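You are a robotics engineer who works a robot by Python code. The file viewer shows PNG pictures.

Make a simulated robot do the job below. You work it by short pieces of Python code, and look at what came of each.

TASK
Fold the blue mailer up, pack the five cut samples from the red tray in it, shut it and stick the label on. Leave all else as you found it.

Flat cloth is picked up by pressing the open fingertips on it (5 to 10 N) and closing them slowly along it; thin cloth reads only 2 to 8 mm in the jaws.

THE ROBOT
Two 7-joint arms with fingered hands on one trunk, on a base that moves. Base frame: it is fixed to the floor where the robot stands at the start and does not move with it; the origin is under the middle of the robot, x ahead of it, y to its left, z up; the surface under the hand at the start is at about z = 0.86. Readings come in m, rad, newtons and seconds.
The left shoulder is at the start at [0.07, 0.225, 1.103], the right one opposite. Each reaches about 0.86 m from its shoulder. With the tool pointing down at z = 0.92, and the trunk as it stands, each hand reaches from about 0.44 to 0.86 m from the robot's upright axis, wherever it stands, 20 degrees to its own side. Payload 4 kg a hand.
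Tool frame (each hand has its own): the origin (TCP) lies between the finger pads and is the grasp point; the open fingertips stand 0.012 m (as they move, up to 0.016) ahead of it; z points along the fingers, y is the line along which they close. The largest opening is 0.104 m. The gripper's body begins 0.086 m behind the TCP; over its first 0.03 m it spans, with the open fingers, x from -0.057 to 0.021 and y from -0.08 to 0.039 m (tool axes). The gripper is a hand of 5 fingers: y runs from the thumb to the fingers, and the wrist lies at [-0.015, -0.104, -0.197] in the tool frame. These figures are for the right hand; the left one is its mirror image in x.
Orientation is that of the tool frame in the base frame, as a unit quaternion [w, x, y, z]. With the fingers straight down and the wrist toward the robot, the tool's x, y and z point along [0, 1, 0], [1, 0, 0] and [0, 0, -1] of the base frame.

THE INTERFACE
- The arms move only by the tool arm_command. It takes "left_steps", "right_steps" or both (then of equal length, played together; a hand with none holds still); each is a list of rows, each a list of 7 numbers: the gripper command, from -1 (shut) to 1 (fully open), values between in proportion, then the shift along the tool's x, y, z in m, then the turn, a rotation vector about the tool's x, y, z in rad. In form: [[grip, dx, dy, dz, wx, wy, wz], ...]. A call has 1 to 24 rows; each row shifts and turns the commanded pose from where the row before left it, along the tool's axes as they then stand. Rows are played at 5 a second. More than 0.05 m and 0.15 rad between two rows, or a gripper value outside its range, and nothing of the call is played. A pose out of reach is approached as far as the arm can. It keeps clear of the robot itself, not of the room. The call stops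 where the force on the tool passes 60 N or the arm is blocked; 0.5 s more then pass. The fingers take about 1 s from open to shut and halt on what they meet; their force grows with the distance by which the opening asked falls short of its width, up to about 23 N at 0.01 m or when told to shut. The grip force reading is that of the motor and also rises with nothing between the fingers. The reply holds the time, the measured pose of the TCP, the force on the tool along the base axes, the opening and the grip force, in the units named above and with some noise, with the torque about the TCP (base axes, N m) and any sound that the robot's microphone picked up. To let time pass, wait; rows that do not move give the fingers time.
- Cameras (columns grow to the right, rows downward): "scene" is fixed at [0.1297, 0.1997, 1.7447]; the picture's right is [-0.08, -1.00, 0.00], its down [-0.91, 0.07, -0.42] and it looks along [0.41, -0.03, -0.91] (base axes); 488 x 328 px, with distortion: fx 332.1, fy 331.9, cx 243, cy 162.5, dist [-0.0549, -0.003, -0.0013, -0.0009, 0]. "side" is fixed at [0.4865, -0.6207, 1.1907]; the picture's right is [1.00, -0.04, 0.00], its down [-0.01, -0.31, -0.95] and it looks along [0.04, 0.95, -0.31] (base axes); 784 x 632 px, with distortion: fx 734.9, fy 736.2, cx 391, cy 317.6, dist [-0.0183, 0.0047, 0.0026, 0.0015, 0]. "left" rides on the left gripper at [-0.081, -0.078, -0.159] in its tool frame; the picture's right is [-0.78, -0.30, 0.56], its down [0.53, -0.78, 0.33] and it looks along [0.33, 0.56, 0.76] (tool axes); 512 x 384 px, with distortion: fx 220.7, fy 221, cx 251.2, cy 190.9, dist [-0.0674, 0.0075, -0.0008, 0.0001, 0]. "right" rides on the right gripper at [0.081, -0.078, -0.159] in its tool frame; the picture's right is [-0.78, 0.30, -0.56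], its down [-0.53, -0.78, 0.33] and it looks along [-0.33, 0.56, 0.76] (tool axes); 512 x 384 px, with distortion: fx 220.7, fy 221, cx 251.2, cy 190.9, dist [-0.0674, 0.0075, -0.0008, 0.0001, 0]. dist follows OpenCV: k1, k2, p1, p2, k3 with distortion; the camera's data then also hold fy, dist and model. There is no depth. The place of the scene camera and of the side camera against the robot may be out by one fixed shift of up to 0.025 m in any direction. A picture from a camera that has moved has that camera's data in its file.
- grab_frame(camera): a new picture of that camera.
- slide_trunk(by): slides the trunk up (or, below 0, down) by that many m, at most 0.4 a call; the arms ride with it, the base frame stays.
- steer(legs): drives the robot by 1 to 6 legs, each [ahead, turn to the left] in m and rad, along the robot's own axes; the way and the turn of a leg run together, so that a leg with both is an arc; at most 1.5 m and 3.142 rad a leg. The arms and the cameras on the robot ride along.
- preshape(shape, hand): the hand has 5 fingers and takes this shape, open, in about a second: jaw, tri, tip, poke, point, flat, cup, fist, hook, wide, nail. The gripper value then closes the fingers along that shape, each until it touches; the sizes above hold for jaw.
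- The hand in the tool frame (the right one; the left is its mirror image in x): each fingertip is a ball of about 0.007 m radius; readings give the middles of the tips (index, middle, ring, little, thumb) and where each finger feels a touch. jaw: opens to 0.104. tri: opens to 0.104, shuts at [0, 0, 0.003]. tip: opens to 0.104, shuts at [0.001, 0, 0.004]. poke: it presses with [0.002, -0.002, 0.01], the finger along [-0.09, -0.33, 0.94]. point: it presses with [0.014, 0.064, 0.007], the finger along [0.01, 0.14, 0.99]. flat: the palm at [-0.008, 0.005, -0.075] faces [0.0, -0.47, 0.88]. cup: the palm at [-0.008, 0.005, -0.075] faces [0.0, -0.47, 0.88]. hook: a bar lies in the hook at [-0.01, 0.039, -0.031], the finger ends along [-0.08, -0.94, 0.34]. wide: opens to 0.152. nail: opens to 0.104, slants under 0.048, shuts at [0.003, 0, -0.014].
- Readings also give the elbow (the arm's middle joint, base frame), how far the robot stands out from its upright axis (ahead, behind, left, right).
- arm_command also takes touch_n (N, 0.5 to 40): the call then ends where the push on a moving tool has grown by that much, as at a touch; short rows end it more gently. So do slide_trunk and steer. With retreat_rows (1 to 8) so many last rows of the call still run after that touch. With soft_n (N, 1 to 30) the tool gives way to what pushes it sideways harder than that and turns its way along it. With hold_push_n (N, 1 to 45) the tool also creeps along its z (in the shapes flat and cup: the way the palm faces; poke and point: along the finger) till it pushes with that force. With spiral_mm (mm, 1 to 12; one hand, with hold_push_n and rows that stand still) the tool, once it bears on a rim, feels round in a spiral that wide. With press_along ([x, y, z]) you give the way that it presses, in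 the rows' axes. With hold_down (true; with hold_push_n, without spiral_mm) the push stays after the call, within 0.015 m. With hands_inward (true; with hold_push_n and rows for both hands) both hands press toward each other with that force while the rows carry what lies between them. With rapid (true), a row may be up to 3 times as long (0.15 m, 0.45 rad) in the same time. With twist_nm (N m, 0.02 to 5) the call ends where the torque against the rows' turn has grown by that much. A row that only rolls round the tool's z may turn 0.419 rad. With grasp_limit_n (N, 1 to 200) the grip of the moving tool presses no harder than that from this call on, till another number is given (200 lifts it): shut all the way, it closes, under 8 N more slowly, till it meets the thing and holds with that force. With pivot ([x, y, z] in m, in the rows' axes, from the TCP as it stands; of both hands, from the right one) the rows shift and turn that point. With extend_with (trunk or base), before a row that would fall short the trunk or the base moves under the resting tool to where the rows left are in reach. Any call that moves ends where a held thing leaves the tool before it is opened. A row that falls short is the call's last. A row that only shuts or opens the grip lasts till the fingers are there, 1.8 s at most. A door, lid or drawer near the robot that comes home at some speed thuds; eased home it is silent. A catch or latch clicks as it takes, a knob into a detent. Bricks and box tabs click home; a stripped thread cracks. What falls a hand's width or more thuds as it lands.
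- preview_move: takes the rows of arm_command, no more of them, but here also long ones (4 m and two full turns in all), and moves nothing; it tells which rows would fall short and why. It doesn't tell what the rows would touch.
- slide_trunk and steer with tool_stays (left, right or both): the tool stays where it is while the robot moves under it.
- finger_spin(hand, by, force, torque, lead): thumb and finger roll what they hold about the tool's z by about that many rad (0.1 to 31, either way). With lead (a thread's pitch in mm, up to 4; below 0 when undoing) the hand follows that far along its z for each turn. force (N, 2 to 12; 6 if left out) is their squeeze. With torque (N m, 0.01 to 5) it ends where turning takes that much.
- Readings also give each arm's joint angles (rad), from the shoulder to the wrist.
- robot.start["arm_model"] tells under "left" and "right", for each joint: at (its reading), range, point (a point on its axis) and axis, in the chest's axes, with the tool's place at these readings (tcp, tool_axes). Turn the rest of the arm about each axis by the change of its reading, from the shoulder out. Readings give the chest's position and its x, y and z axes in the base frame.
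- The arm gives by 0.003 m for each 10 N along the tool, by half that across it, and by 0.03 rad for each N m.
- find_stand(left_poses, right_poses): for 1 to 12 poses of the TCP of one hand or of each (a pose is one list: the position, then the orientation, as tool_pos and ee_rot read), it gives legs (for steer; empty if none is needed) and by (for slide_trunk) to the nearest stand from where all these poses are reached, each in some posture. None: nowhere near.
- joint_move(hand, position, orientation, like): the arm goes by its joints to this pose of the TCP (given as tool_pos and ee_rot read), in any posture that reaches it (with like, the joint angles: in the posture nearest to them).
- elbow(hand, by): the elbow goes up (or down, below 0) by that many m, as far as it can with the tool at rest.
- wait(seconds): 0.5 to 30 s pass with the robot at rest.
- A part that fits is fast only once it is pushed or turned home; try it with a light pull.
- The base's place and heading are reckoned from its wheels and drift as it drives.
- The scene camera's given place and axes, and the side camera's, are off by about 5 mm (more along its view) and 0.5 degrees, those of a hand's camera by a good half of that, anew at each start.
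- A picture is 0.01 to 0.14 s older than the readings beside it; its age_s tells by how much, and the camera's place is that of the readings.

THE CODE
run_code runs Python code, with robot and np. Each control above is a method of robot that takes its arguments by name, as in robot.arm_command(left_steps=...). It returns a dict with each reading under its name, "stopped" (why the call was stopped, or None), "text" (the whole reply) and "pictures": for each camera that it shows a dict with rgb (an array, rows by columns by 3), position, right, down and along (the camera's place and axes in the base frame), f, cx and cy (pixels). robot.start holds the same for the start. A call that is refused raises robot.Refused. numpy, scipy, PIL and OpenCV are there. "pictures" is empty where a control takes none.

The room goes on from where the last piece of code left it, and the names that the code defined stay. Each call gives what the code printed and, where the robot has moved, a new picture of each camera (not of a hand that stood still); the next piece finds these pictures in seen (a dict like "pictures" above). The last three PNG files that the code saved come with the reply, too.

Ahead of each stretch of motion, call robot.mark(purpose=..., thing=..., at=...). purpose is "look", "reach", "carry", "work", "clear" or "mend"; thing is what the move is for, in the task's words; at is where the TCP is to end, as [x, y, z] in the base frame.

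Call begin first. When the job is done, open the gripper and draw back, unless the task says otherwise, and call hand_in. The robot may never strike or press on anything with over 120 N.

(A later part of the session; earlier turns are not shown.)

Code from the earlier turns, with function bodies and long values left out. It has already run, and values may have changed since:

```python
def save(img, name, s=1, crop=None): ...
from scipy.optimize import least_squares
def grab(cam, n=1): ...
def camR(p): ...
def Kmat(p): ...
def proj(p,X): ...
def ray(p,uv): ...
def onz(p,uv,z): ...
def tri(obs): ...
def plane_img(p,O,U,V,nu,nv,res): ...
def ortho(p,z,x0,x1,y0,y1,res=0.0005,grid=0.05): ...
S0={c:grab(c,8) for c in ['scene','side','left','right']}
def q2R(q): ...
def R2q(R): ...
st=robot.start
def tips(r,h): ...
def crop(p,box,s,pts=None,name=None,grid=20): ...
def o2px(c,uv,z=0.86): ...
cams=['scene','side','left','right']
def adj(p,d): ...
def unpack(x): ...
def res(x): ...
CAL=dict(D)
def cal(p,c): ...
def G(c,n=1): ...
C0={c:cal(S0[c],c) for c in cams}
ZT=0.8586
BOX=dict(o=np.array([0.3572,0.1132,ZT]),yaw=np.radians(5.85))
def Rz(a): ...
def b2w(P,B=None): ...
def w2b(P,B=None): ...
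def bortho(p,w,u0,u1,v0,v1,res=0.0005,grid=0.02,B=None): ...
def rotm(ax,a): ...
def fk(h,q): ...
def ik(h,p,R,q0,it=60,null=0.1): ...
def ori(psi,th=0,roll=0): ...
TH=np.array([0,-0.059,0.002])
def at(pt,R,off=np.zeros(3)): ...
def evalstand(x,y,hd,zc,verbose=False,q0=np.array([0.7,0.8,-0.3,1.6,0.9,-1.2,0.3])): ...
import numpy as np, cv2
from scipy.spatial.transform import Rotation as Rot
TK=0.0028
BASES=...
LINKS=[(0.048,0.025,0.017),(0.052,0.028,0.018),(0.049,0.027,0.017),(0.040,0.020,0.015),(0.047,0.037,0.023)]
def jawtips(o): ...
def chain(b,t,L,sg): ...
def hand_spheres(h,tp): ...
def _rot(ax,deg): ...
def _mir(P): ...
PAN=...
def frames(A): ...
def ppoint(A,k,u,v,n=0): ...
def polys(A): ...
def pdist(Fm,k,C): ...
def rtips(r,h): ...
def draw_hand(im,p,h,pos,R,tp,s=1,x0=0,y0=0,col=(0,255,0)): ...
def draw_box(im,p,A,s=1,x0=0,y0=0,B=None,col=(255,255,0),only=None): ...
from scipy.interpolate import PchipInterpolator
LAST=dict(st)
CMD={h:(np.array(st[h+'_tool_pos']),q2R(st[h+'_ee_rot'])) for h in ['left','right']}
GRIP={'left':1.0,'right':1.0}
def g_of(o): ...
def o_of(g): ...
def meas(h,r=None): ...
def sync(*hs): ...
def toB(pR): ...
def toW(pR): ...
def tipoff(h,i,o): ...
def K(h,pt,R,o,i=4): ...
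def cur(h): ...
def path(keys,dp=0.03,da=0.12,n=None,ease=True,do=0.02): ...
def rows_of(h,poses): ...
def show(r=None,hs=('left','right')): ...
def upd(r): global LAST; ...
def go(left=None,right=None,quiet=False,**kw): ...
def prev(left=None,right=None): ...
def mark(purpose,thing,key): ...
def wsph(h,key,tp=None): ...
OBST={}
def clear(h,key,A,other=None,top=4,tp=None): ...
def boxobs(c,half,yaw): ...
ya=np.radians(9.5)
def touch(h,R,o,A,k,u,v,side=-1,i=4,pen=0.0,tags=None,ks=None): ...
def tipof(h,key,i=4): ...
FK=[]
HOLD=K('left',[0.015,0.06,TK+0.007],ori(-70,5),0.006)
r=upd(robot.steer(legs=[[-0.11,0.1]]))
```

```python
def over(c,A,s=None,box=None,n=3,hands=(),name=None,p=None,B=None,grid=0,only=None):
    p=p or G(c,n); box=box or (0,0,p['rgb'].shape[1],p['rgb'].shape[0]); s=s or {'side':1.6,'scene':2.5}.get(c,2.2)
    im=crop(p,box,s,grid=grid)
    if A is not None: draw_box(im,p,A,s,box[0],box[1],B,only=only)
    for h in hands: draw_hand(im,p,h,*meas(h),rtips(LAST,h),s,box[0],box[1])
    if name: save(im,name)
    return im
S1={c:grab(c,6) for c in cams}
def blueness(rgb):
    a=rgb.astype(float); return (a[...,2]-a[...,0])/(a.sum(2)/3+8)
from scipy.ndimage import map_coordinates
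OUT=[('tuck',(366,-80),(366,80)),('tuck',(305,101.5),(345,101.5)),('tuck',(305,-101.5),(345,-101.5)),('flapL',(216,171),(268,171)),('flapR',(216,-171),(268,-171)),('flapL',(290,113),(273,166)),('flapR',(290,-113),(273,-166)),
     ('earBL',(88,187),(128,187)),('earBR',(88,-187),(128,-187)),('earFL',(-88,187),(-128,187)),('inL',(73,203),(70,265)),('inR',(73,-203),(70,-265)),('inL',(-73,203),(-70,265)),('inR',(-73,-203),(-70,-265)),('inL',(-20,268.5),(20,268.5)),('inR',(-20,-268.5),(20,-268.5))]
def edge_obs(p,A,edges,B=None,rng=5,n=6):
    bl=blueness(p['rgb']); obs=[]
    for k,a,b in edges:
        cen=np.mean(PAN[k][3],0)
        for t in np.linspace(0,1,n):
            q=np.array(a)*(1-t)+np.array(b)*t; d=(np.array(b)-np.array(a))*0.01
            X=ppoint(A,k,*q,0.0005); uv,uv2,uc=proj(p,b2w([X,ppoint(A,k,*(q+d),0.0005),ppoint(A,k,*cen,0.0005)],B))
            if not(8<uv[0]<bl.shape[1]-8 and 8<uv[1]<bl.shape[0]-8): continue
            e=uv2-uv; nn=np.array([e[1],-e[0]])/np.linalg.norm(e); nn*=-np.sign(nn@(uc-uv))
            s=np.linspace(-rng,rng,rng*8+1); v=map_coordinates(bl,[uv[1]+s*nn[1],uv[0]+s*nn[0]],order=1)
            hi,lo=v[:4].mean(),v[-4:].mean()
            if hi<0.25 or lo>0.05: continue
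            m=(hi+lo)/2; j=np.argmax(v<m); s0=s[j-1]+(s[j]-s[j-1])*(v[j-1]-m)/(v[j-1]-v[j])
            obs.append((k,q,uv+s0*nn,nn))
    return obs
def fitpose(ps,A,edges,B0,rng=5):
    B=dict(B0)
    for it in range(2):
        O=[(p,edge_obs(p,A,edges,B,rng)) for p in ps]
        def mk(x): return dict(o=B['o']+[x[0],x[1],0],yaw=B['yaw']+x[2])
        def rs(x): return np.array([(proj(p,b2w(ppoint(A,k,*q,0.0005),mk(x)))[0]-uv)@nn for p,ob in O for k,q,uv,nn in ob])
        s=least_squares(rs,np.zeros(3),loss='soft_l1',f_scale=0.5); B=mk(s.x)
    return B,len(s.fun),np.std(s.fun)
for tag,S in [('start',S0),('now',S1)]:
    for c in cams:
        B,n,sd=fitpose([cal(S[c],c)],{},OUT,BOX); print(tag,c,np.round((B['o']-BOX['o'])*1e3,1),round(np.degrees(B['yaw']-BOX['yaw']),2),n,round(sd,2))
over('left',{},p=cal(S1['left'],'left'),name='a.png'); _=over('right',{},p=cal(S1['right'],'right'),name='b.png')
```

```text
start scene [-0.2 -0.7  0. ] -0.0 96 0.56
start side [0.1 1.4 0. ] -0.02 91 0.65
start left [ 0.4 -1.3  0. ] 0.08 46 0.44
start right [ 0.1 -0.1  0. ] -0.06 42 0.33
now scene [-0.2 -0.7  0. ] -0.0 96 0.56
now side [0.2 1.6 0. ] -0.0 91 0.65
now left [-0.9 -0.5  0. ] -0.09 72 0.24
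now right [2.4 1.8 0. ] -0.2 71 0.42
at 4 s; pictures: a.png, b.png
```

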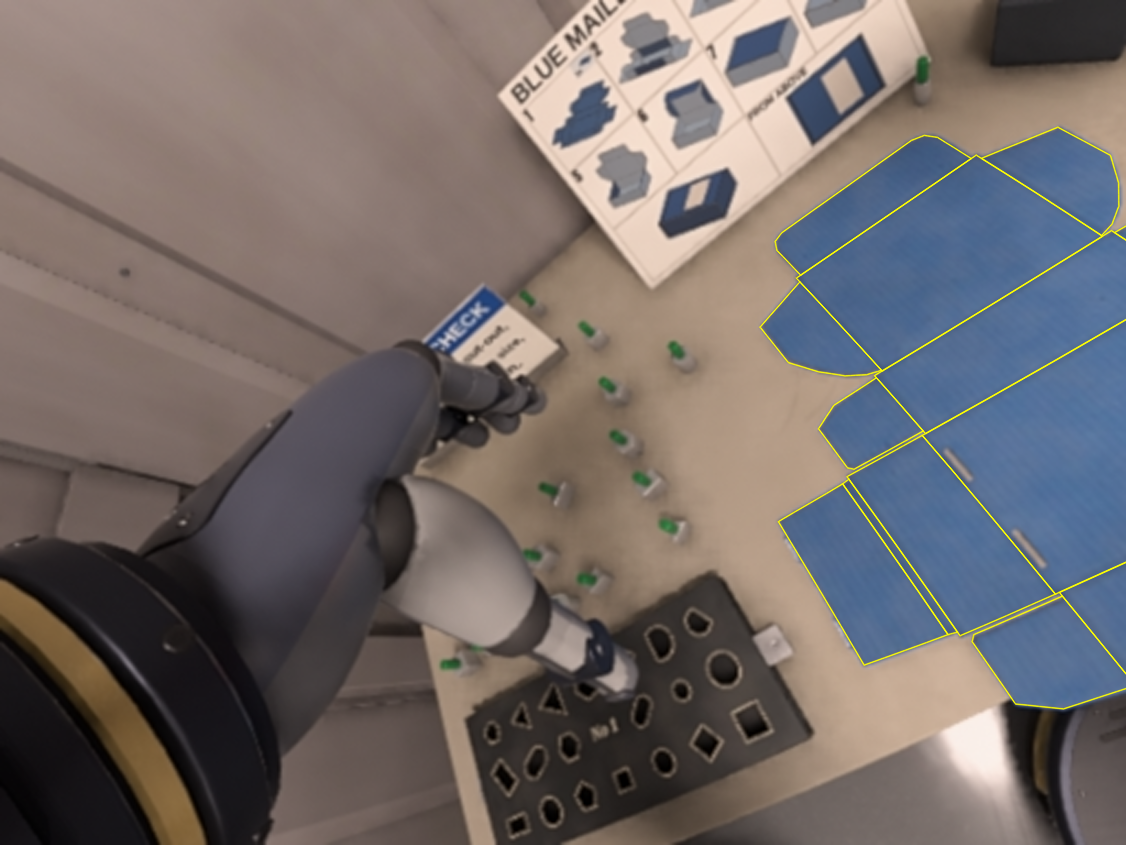

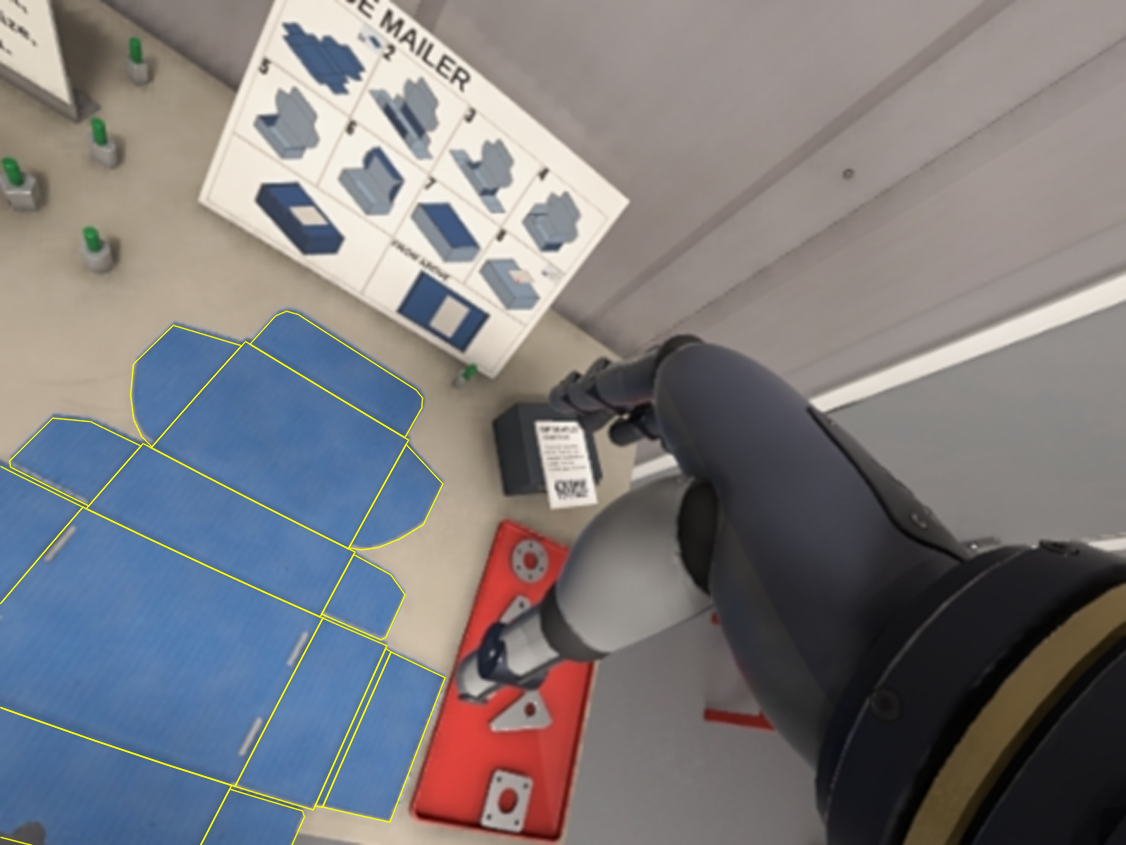

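```python
def chest(r=None):
    r=r or LAST; return np.array(r['chest position']),Rz(r['robot x, y, heading'][2])
def ikb(h,key,q0=None,it=80,null=0.2):
    c,Rc=chest(); p,R=toW(key[:2])
    return ik(h,Rc.T@(p-c),Rc.T@R,np.array([0.7,0.8,-0.3,1.6,0.9,-1.2,0.3]) if q0 is None else q0,it,null)
PRE=K('right',[-0.175,-0.075,0.075],ori(35,42,-15),0.104)
q,e,pts=ikb('right',PRE); print(q,e)
mark('reach','blue mailer, front wall',PRE)
p,R=toW(PRE[:2])
r=upd(robot.joint_move(hand='right',position=[float(x) for x in p],orientation=[float(x) for x in R2q(R)],like=[float(x) for x in q]))
CMD['right']=(p,R); show(r)
```

```text
[-0.3306  0.3866 -0.8971  2.342  -0.7498 -0.5911  0.4348] 5.393568773219038e-16
t 9.0 stopped: None
left tcp [ 30.8 312.4 356.8] err [ 4.  -0.7 -3.4] rot err 0.003 F [ 0.1 -0.1  0.8] open 0.1037 ff 0.0 
    thumb [-28.4 312.1 355.2] index [ 89.9 306.3 353. ] q [ 0.83  0.86 -0.02  1.94  0.94 -1.97  0.32] elbow [0.09 0.49 1.15]
right tcp [-146.4  -40.4  115.6] err [-0.1  1.5  1. ] rot err 0.004 F [-0.1  0.5 -0.1] open 0.104 ff 0.0 
    thumb [-175.3  -73.1   75.8] index [-117.7   -2.8  148.8] q [-0.38  0.36 -0.87  2.34 -0.74 -0.56  0.39] elbow [-0.11 -0.33  0.99]
at 9 s; pictures: scene, right, left, side
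```

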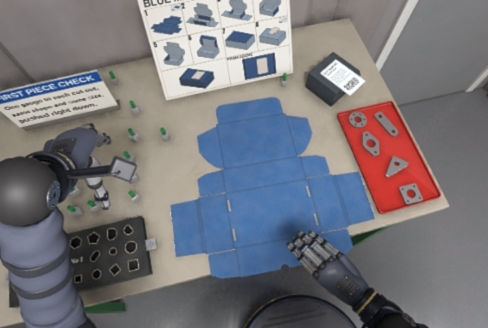

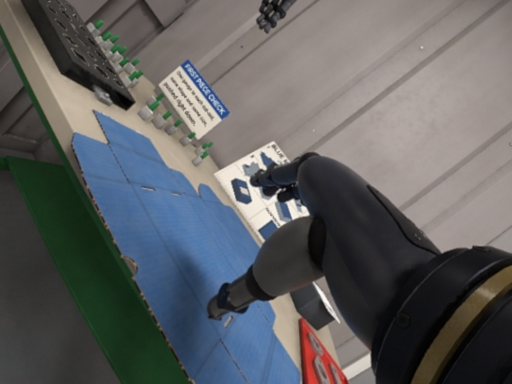

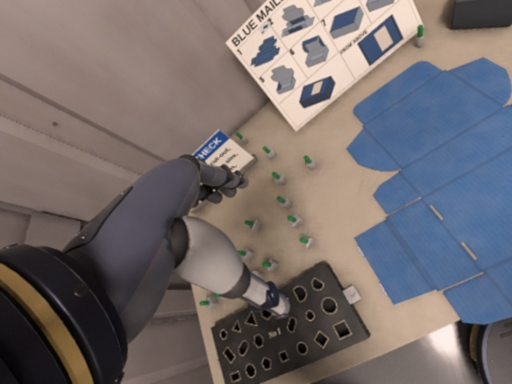

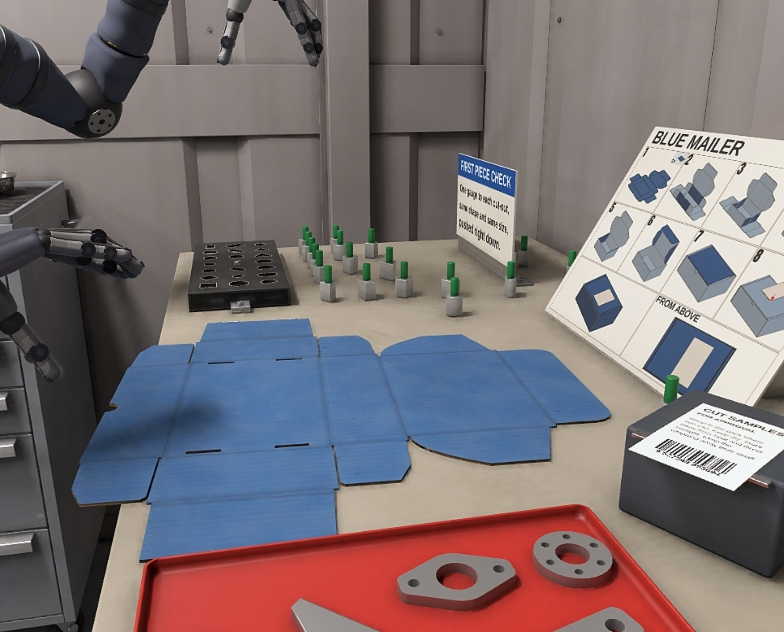

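```python
sync('left')
H0=K('left',[0.015,0.06,TK+0.007+0.008],ori(-70,5),0.006)
H1=K('left',[0.015,0.085,0.09],ori(-62,5),0.02)
FK=[]
for phi,ps,th,ro,o,rho in [(0,35,42,-15,.07,67),(15,35,42,-15,.07,66),(30,35,41,-15,.07,64),(50,33,39,-14,.065,62),(70,31,36,-12,.055,61),(90,28,33,-10,.045,60),(105,26,31,-9,.04,60),(120,25,29,-8,.035,60),(135,25,27,-8,.035,60),(150,25,25,-8,.035,60)]:
    k=touch('right',ori(ps,th,ro),o,{'front':phi},'front',-77-rho,-75); FK.append((phi,k))
    print(phi,np.round(tipof('right',k)*1e3,1),clear('right',k,{'front':phi},HOLD,4))
Ra=K('right',[-0.172,-0.075,0.0],ori(35,42,-15),0.075); Rb=K('right',[-0.16,-0.075,-0.018],ori(35,42,-15),0.07); Rc_=K('right',[-0.147,-0.075,-0.021],ori(35,42,-15),0.07)
pl=path([cur('left'),H1,H0],0.035); pr=path([cur('right'),Ra,Rb,Rc_],n=len(pl))
for a,b in list(zip(pl,pr))[::2]: print(clear('left',a,{},b,2),'|',clear('right',b,{},None,2))
prev(pl,pr)
mark('reach','blue mailer',H0)
r=go(pl,pr)
```

```text
0 [-144.   -75.   -13.1] front/thumb3 -0 front/thumb2 4 earFR/thumb2 28 earFR/thumb3 28
15 [-143.7  -75.     7.4] front/thumb3 -0 front/thumb2 5 earFR/thumb2 29 earFR/thumb3 29
30 [-137.2  -75.    25.2] front/thumb3 -0 front/thumb2 6 earFR/thumb2 29 earFR/thumb3 29
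50 [-123.2  -75.    43.6] front/thumb3 -0 front/thumb2 8 earFR/thumb2 30 earFR/thumb3 30
70 [-105.6  -75.    55.9] front/thumb3 -0 front/thumb2 12 earFR/thumb3 31 earFR/thumb2 32
90 [-85.2 -75.   61.4] front/thumb3 -0 front/thumb2 17 earFR/thumb3 33 earFR/thumb2 34
105 [-69.4 -75.   61.5] front/thumb3 -0 front/thumb2 19 earFR/thumb3 33 earFR/thumb2 36
120 [-54.1 -75.   57.5] front/thumb3 -0 front/thumb2 21 earFR/thumb3 33 earFR/thumb2 37
135 [-40.4 -75.   49.7] front/thumb3 -0 front/thumb2 20 earFR/thumb3 33 earFR/thumb2 37
150 [-29.2 -75.   38.5] front/thumb3 -0 front/thumb2 19 base/thumb3 29 table/thumb3 32
pins/middle3 284 block/thumb3 311 | front/thumb3 65 earFR/thumb3 77
pins/ring3 266 block/thumb3 280 | front/thumb3 50 earFR/thumb3 64
inL/thumb3 247 topL/thumb3 247 | front/thumb3 35 earFR/thumb3 52
outL/thumb3 196 table/thumb3 199 | front/thumb3 23 front/thumb2 43
outL/thumb3 143 base/thumb3 143 | front/thumb3 16 front/thumb2 34
base/thumb3 87 table/thumb3 90 | front/thumb3 13 front/thumb2 26
base/thumb3 25 table/thumb3 27 | front/thumb3 11 front/thumb2 13
every row is in reach
left fingertips at the last pose, as now bent (base frame): [[0.39, 0.111, 0.883], [0.406, 0.117, 0.882], [0.422, 0.124, 0.886], [0.433, 0.135, 0.905], [0.345, 0.218, 0.874]]
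right fingertips at the last pose, as now bent (base frame): [[0.26, 0.09, 0.9], [0.272, 0.078, 0.905], [0.28, 0.065, 0.912], [0.277, 0.047, 0.928], [0.211, 0.013, 0.827]]
t 12.3 stopped: None
left tcp [18.1 50.4 21.6] err [-0.2 -0.5 -0. ] rot err 0.004 F [0.  0.3 0.5] open 0.007 ff 0.1 
    thumb [14.7 60.9 18. ] index [15.7 39.7 17.5] q [ 0.4   0.57 -0.58  1.7   1.15 -1.15 -0.72] elbow [0.05 0.41 1.03]
right tcp [-127.   -51.7    8.2] err [ 0.1 -0.1  0.4] rot err 0.003 F [ 0.2  0.7 -0.2] open 0.0715 ff 0.1 
    thumb [-147.7  -75.9  -21.6] index [-106.3  -22.9   30.6] q [-0.48  0.23 -0.63  2.   -0.95 -0.14  0.59] elbow [-0.14 -0.3   0.99]
   | left joints allow a turn about the tool's z of: [2.793, -2.094]
   | right joints allow a turn about the tool's z of: [0.175, -2.967]
at 12 s; pictures: scene, right, left, side
```

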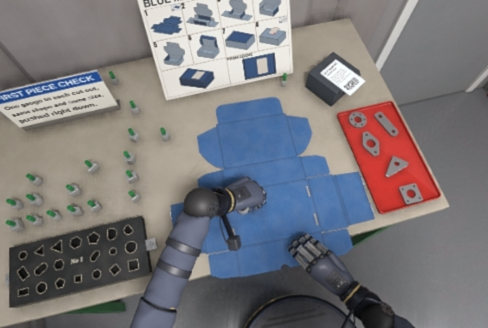

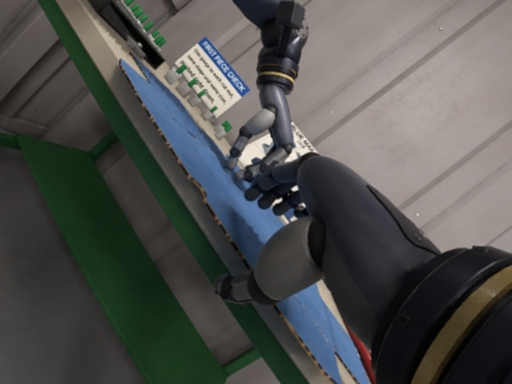

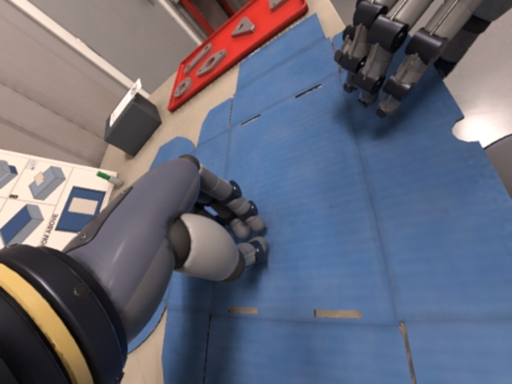

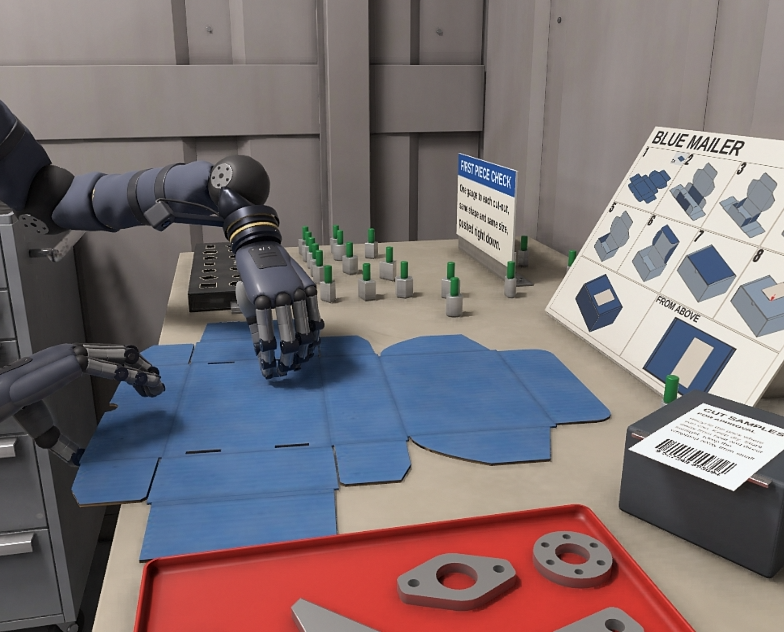

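```python
mark('work','blue mailer, hold the base down',HOLD)
k=cur('left')
r=go(left=[k]*6,hold_push_n=12,hold_down=True)
print(r['text'][-900:])
print(w2b(tips(r,'left'))*1e3)
```

```text
t 13.6 stopped: None
left tcp [18.4 49.9 18.5] err [0. 0. 0.] rot err 0.000 F [-2.8  2.4 12. ] open 0.006 ff 0.0 
    thumb [15.  60.4 14.9] index [15.9 38.4 15.8] q [ 0.4   0.57 -0.59  1.69  1.15 -1.14 -0.73] elbow [0.05 0.41 1.03]
   | left_mean force: [-1.24, 1.86, 8.7]
   | left_still pressing with: 12
   | left_touch: [-, -, -, -, [-0.0036, -0.0144, 0.012]]
   | right_mean force: [0.02, 0.08, -0.01]
   | left joints allow a turn about the tool's z of: [2.793, -2.094]
, -1.143, -0.726]
left_elbow: [0.051, 0.406, 1.0339]
right_tool_pos: [0.2353, 0.05, 0.8669]
right_ee_rot: [0.26, 0.344, 0.861, 0.271]
right_contact_force: [1.2, -0.7, -0.5]
right_mean force: [0.02, 0.08, -0.01]
right_ft_torque: [0.01, -0.02, 0.03]
right_opening: 0.0715
right_finger_force: 0.1
right_shape: jaw
right_fingertips: [[0.0056, 0.0414, 0.004], [-0.0113, 0.0427, 0.0043], [-0.0267, 0.0431, -0.0002], [-0.0432, 0.0433, -0.0129], [0.0, -0.0435, 0.0024]]
right_joint angles: [-0.483, 0.229, -0.63, 2.0, -0.951, -0.141, 0.586]
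right_elbow: [-0.1446, -0.2985, 0.9939]
left joints allow a turn about the tool's z of: [2.793, -2.094]
trunk travel left (down, up): [-0.783, 0.157]
robot x, y, heading: [-0.1081, -0.0071, 0.099]
stands out: [0.557, 0.27, 0.473, 0.358]
chest position: [-0.1092, -0.0057, 1.2884]
chest axes: [[0.9949, 0.1006, 0.0013], [-0.1006, 0.9949, -0.0001], [-0.0013, 0.0, 1.0]]
[[15.921  38.3651 15.8089]
 [32.2524 44.0898 15.1137]
 [48.0249 49.2319 19.6643]
 [62.2628 53.517  31.5567]
 [14.9605 60.3887 14.9481]]
at 14 s; pictures: scene, left, side
```

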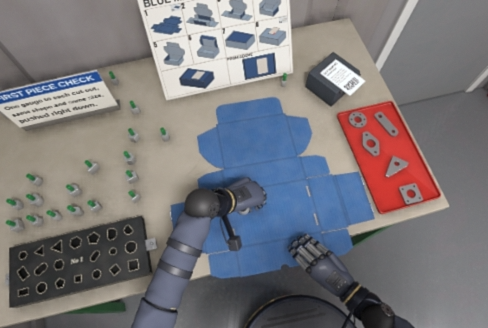

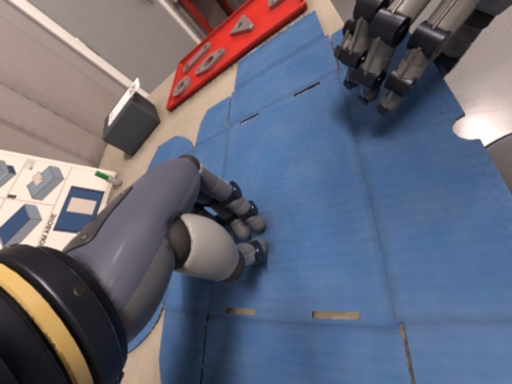

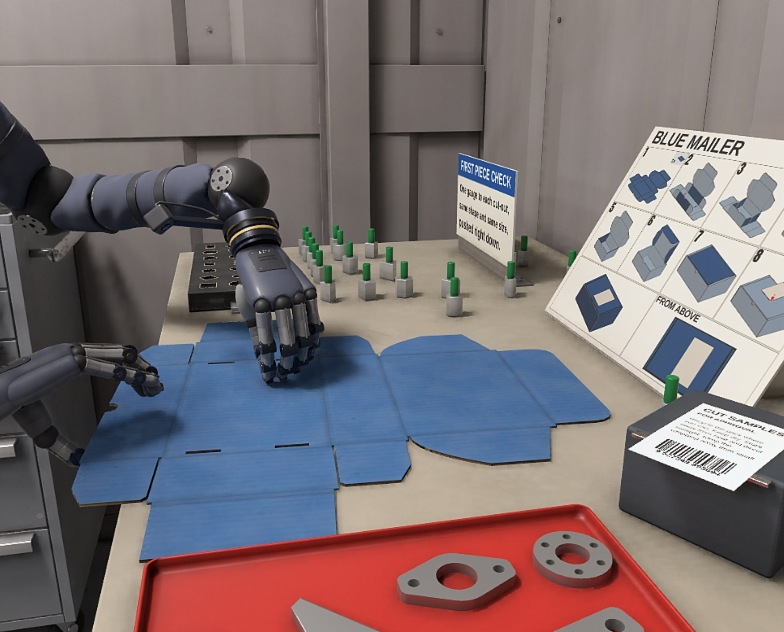

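```python
a=over('side',{},6,(220,270,340,400),hands=['left'],n=4); b=over('side',{},6,(0,340,180,470),hands=['right'],n=4)
save(np.hstack([a,b]),'a.png')
a=over('right',{},6,(150,80,330,320),hands=['left'],n=4); save(a,'b.png')
p=G('right',4); _=crop(p,(190,90,300,220),10,tips(LAST,'left'),'c.png',grid=0)
```

```text
at 14 s; pictures: a.png, b.png, c.png
```

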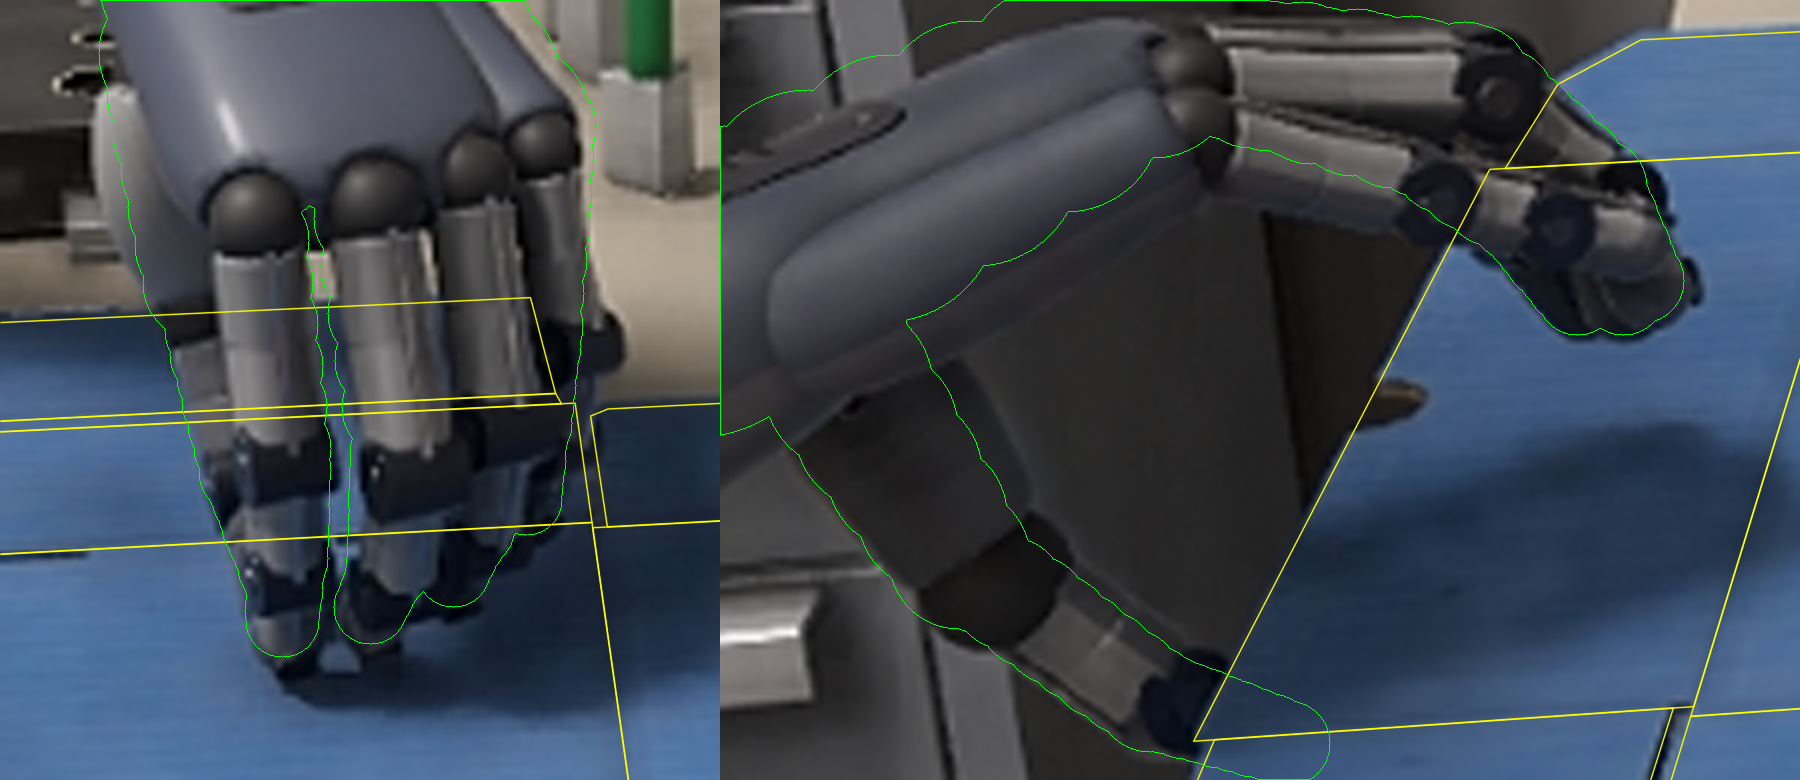

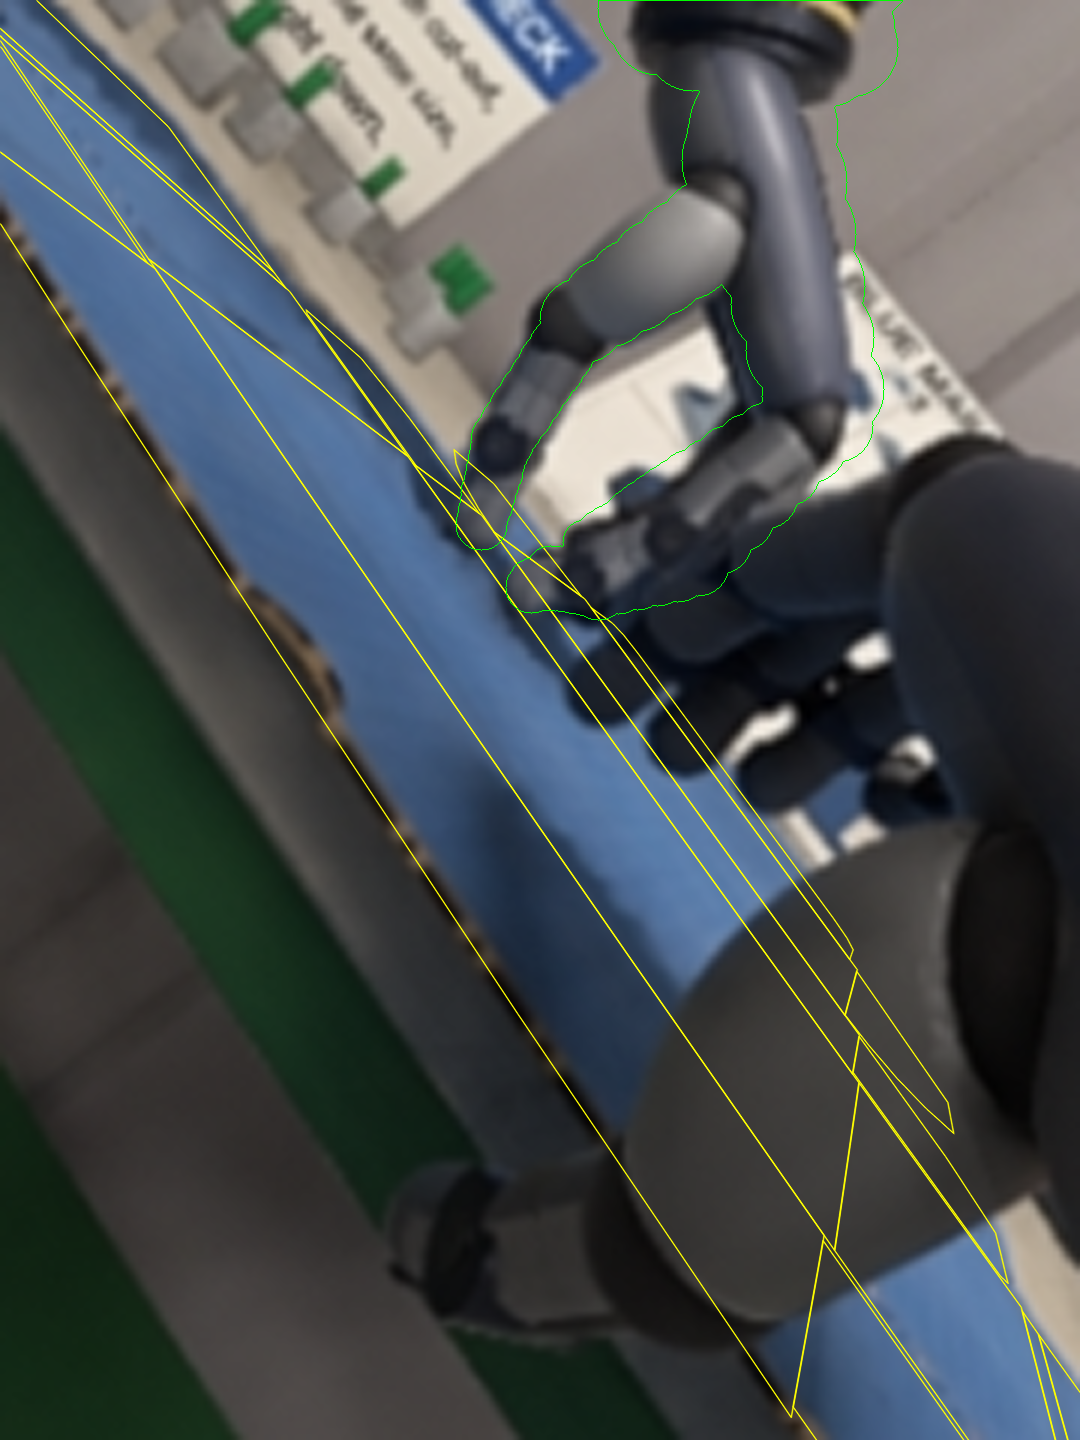

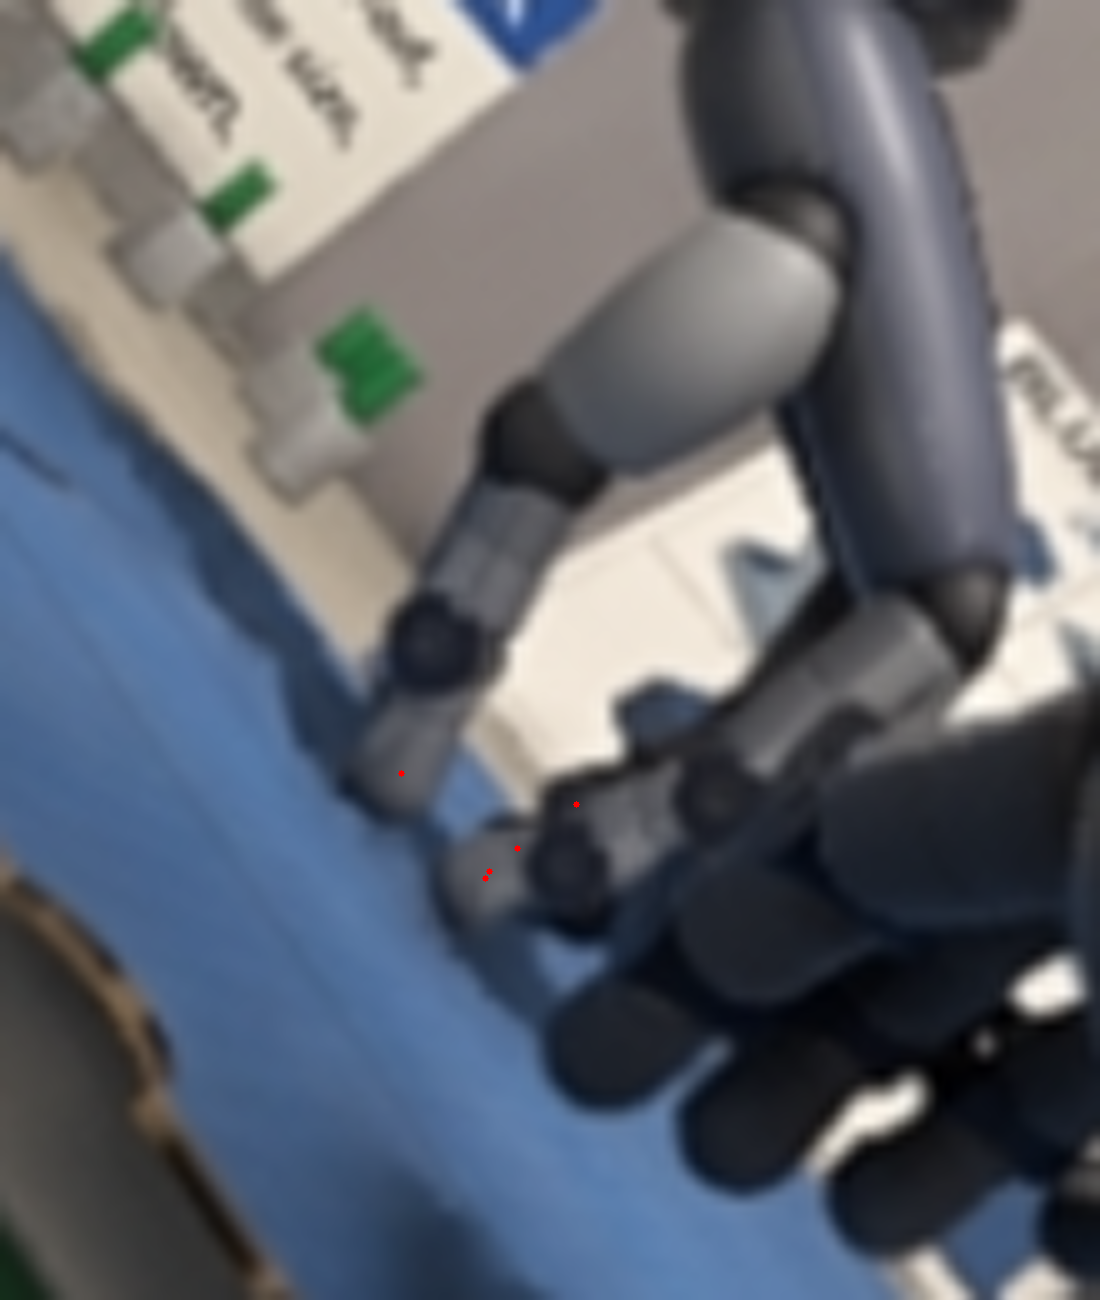

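```python
ZT=0.8603; BOX['o'][2]=ZT
for c in ['scene','side']: CAL[c][:3]+=camR(S0[c])@np.array([0,0,0.0017])
ks=[k for phi,k in FK if phi<=120]
pr=path([cur('right')]+ks,0.012,0.06); print(len(pr))
prev(right=pr)
mark('work','blue mailer, fold the front wall',ks[-1])
r=go(right=pr+[pr[-1]]*3)
_=over('side',{'front':120},3,(0,230,420,520),name='a.png')
```

```text
13
every row is in reach
right fingertips at the last pose, as now bent (base frame): [[0.356, 0.072, 0.948], [0.365, 0.057, 0.95], [0.372, 0.044, 0.956], [0.374, 0.029, 0.97], [0.298, 0.024, 0.909]]
t 17.3 stopped: None
right tcp [-38.3 -62.7  70.3] err [-1.6  2.  -1.3] rot err 0.006 F [-3.  -0.1 -1.5] open 0.0404 ff 0.0 
    thumb [-62.6 -77.4  51.3] index [-20.5 -45.8  77.9] q [-0.04  0.26 -0.79  2.14 -0.41 -0.9   0.45] elbow [-0.01 -0.29  0.97]
   | left_mean force: [3.56, 0.09, 11.65]
   | left_still pressing with: 12
   | left_touch: [-, -, -, -, [-0.0036, -0.0152, 0.0134]]
   | right_mean force: [-2.89, -0.16, 0.85]
   | right_touch: [-, -, -, -, [-0.0015, -0.0291, 0.0064]]
   | right joints allow a turn about the tool's z of: [0.524, -5.236]
at 18 s; pictures: scene, right, side, a.png
```

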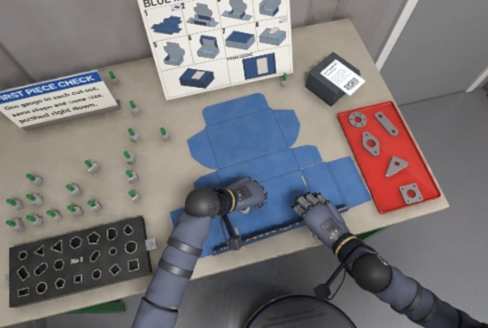

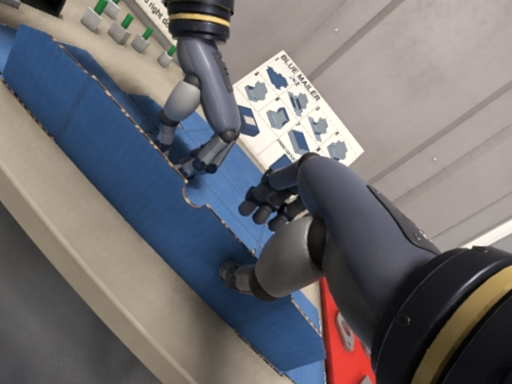

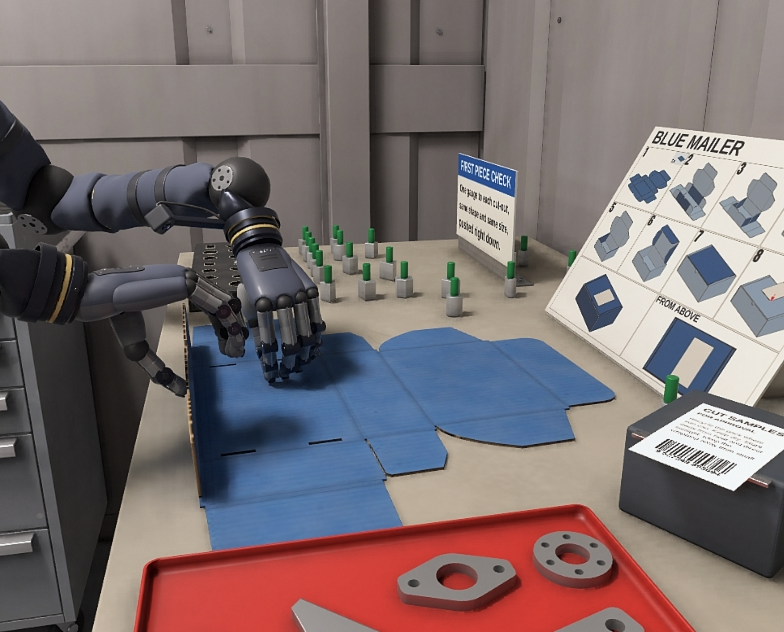

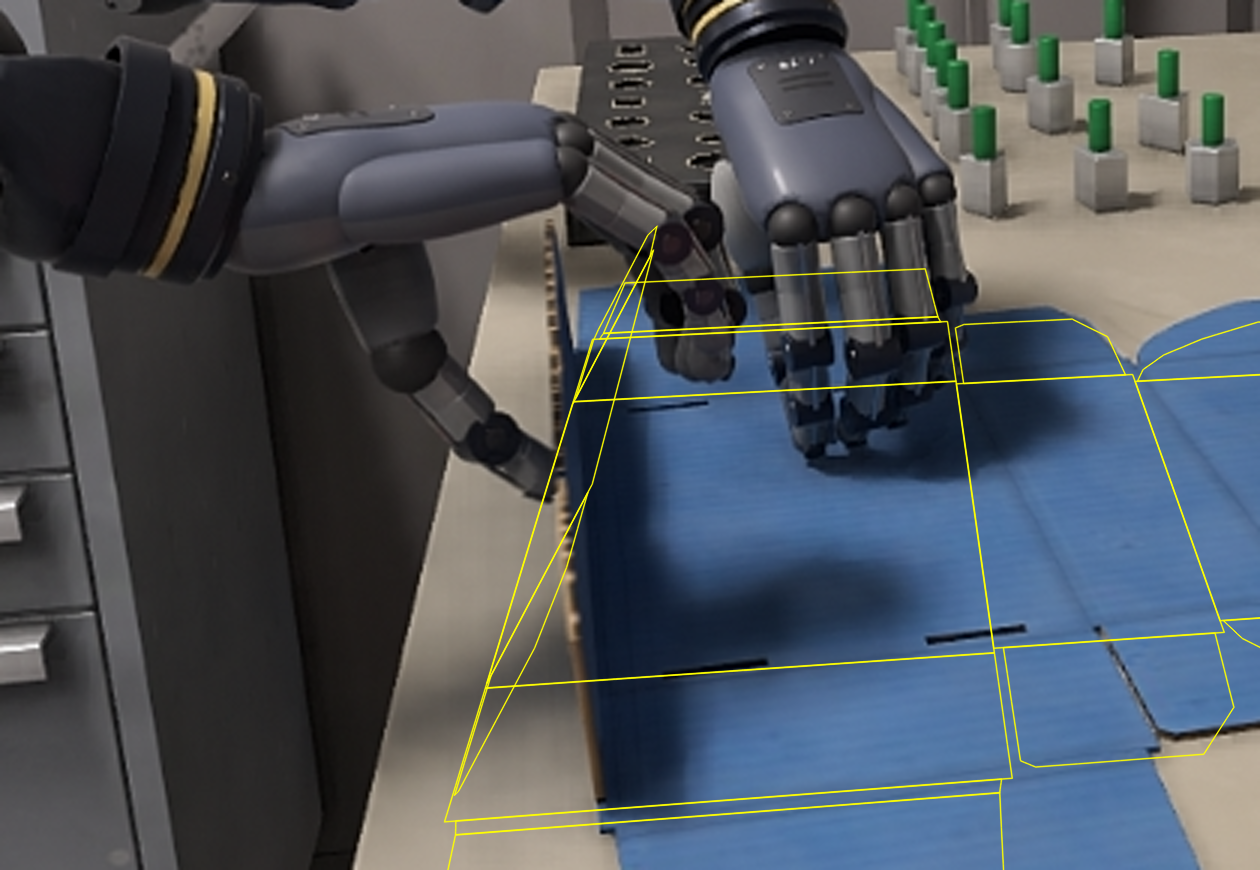

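```python
BOX0=dict(BOX); BOX0['o']=BOX['o'].copy()
def setbox(B): BOX['o']=np.array(B['o'],float); BOX['yaw']=B['yaw']
ps={c:G(c,4) for c in cams}
piv=tips(LAST,'left')[4]; a=np.radians(9)
Bg=dict(o=np.r_[(Rz(a)@(BOX['o']-piv)+piv)[:2],ZT],yaw=BOX['yaw']+a)
E2=[e for e in OUT if e[0] not in('earFL',)]
for c in ['scene','side']:
    B,n,sd=fitpose([ps[c]],{},E2,Bg,rng=8); B,n,sd=fitpose([ps[c]],{},E2,B); print(c,B['o'],np.degrees(B['yaw']),n,sd)
B,n,sd=fitpose([ps['scene'],ps['side']],{},E2,B); print(B,np.degrees(B['yaw'])); setbox(B)
A={'front':85}
over('side',A,2,(0,230,660,600),name='a.png',p=ps['side']); over('scene',A,4,(130,70,460,300),name='b.png',p=ps['scene']); _=over('right',A,2.5,name='c.png',p=ps['right'])
show()
```

```text
scene [0.3743 0.1109 0.8603] 13.55541329614561 73 0.6201519175230633
side [0.3747 0.1135 0.8603] 13.464622038951234 64 0.8860144215364597
{'o': array([0.3745, 0.1126, 0.8603]), 'yaw': np.float64(0.23519577018727422)} 13.475724991059645
t 17.3 stopped: None
left tcp [ 9.6 48.4 16.6] err [ 1.5 -3.2 -0.2] rot err 0.010 F [ 3.3 -0.1 13.6] open 0.0032 ff 0.1 
    thumb [ 7.7 58.9 11.8] index [ 5.6 37.3 13.9] q [ 0.4   0.56 -0.59  1.69  1.15 -1.14 -0.73] elbow [0.05 0.41 1.04]
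right tcp [-63.  -52.5  70.3] err [-1.3  2.2 -1.3] rot err 0.006 F [-3.   0.3 -1.5] open 0.0404 ff 0.0 
    thumb [-89.  -63.8  51.3] index [-43.2 -38.1  77.9] q [-0.04  0.26 -0.79  2.14 -0.41 -0.9   0.45] elbow [-0.01 -0.29  0.97]
   | left_mean force: [3.56, 0.09, 11.65]
   | left_still pressing with: 12
   | left_touch: [-, -, -, -, [-0.0036, -0.0152, 0.0134]]
   | right_mean force: [-2.89, -0.16, 0.85]
   | right_touch: [-, -, -, -, [-0.0015, -0.0291, 0.0064]]
   | right joints allow a turn about the tool's z of: [0.524, -5.236]
at 18 s; pictures: a.png, b.png, c.png
```

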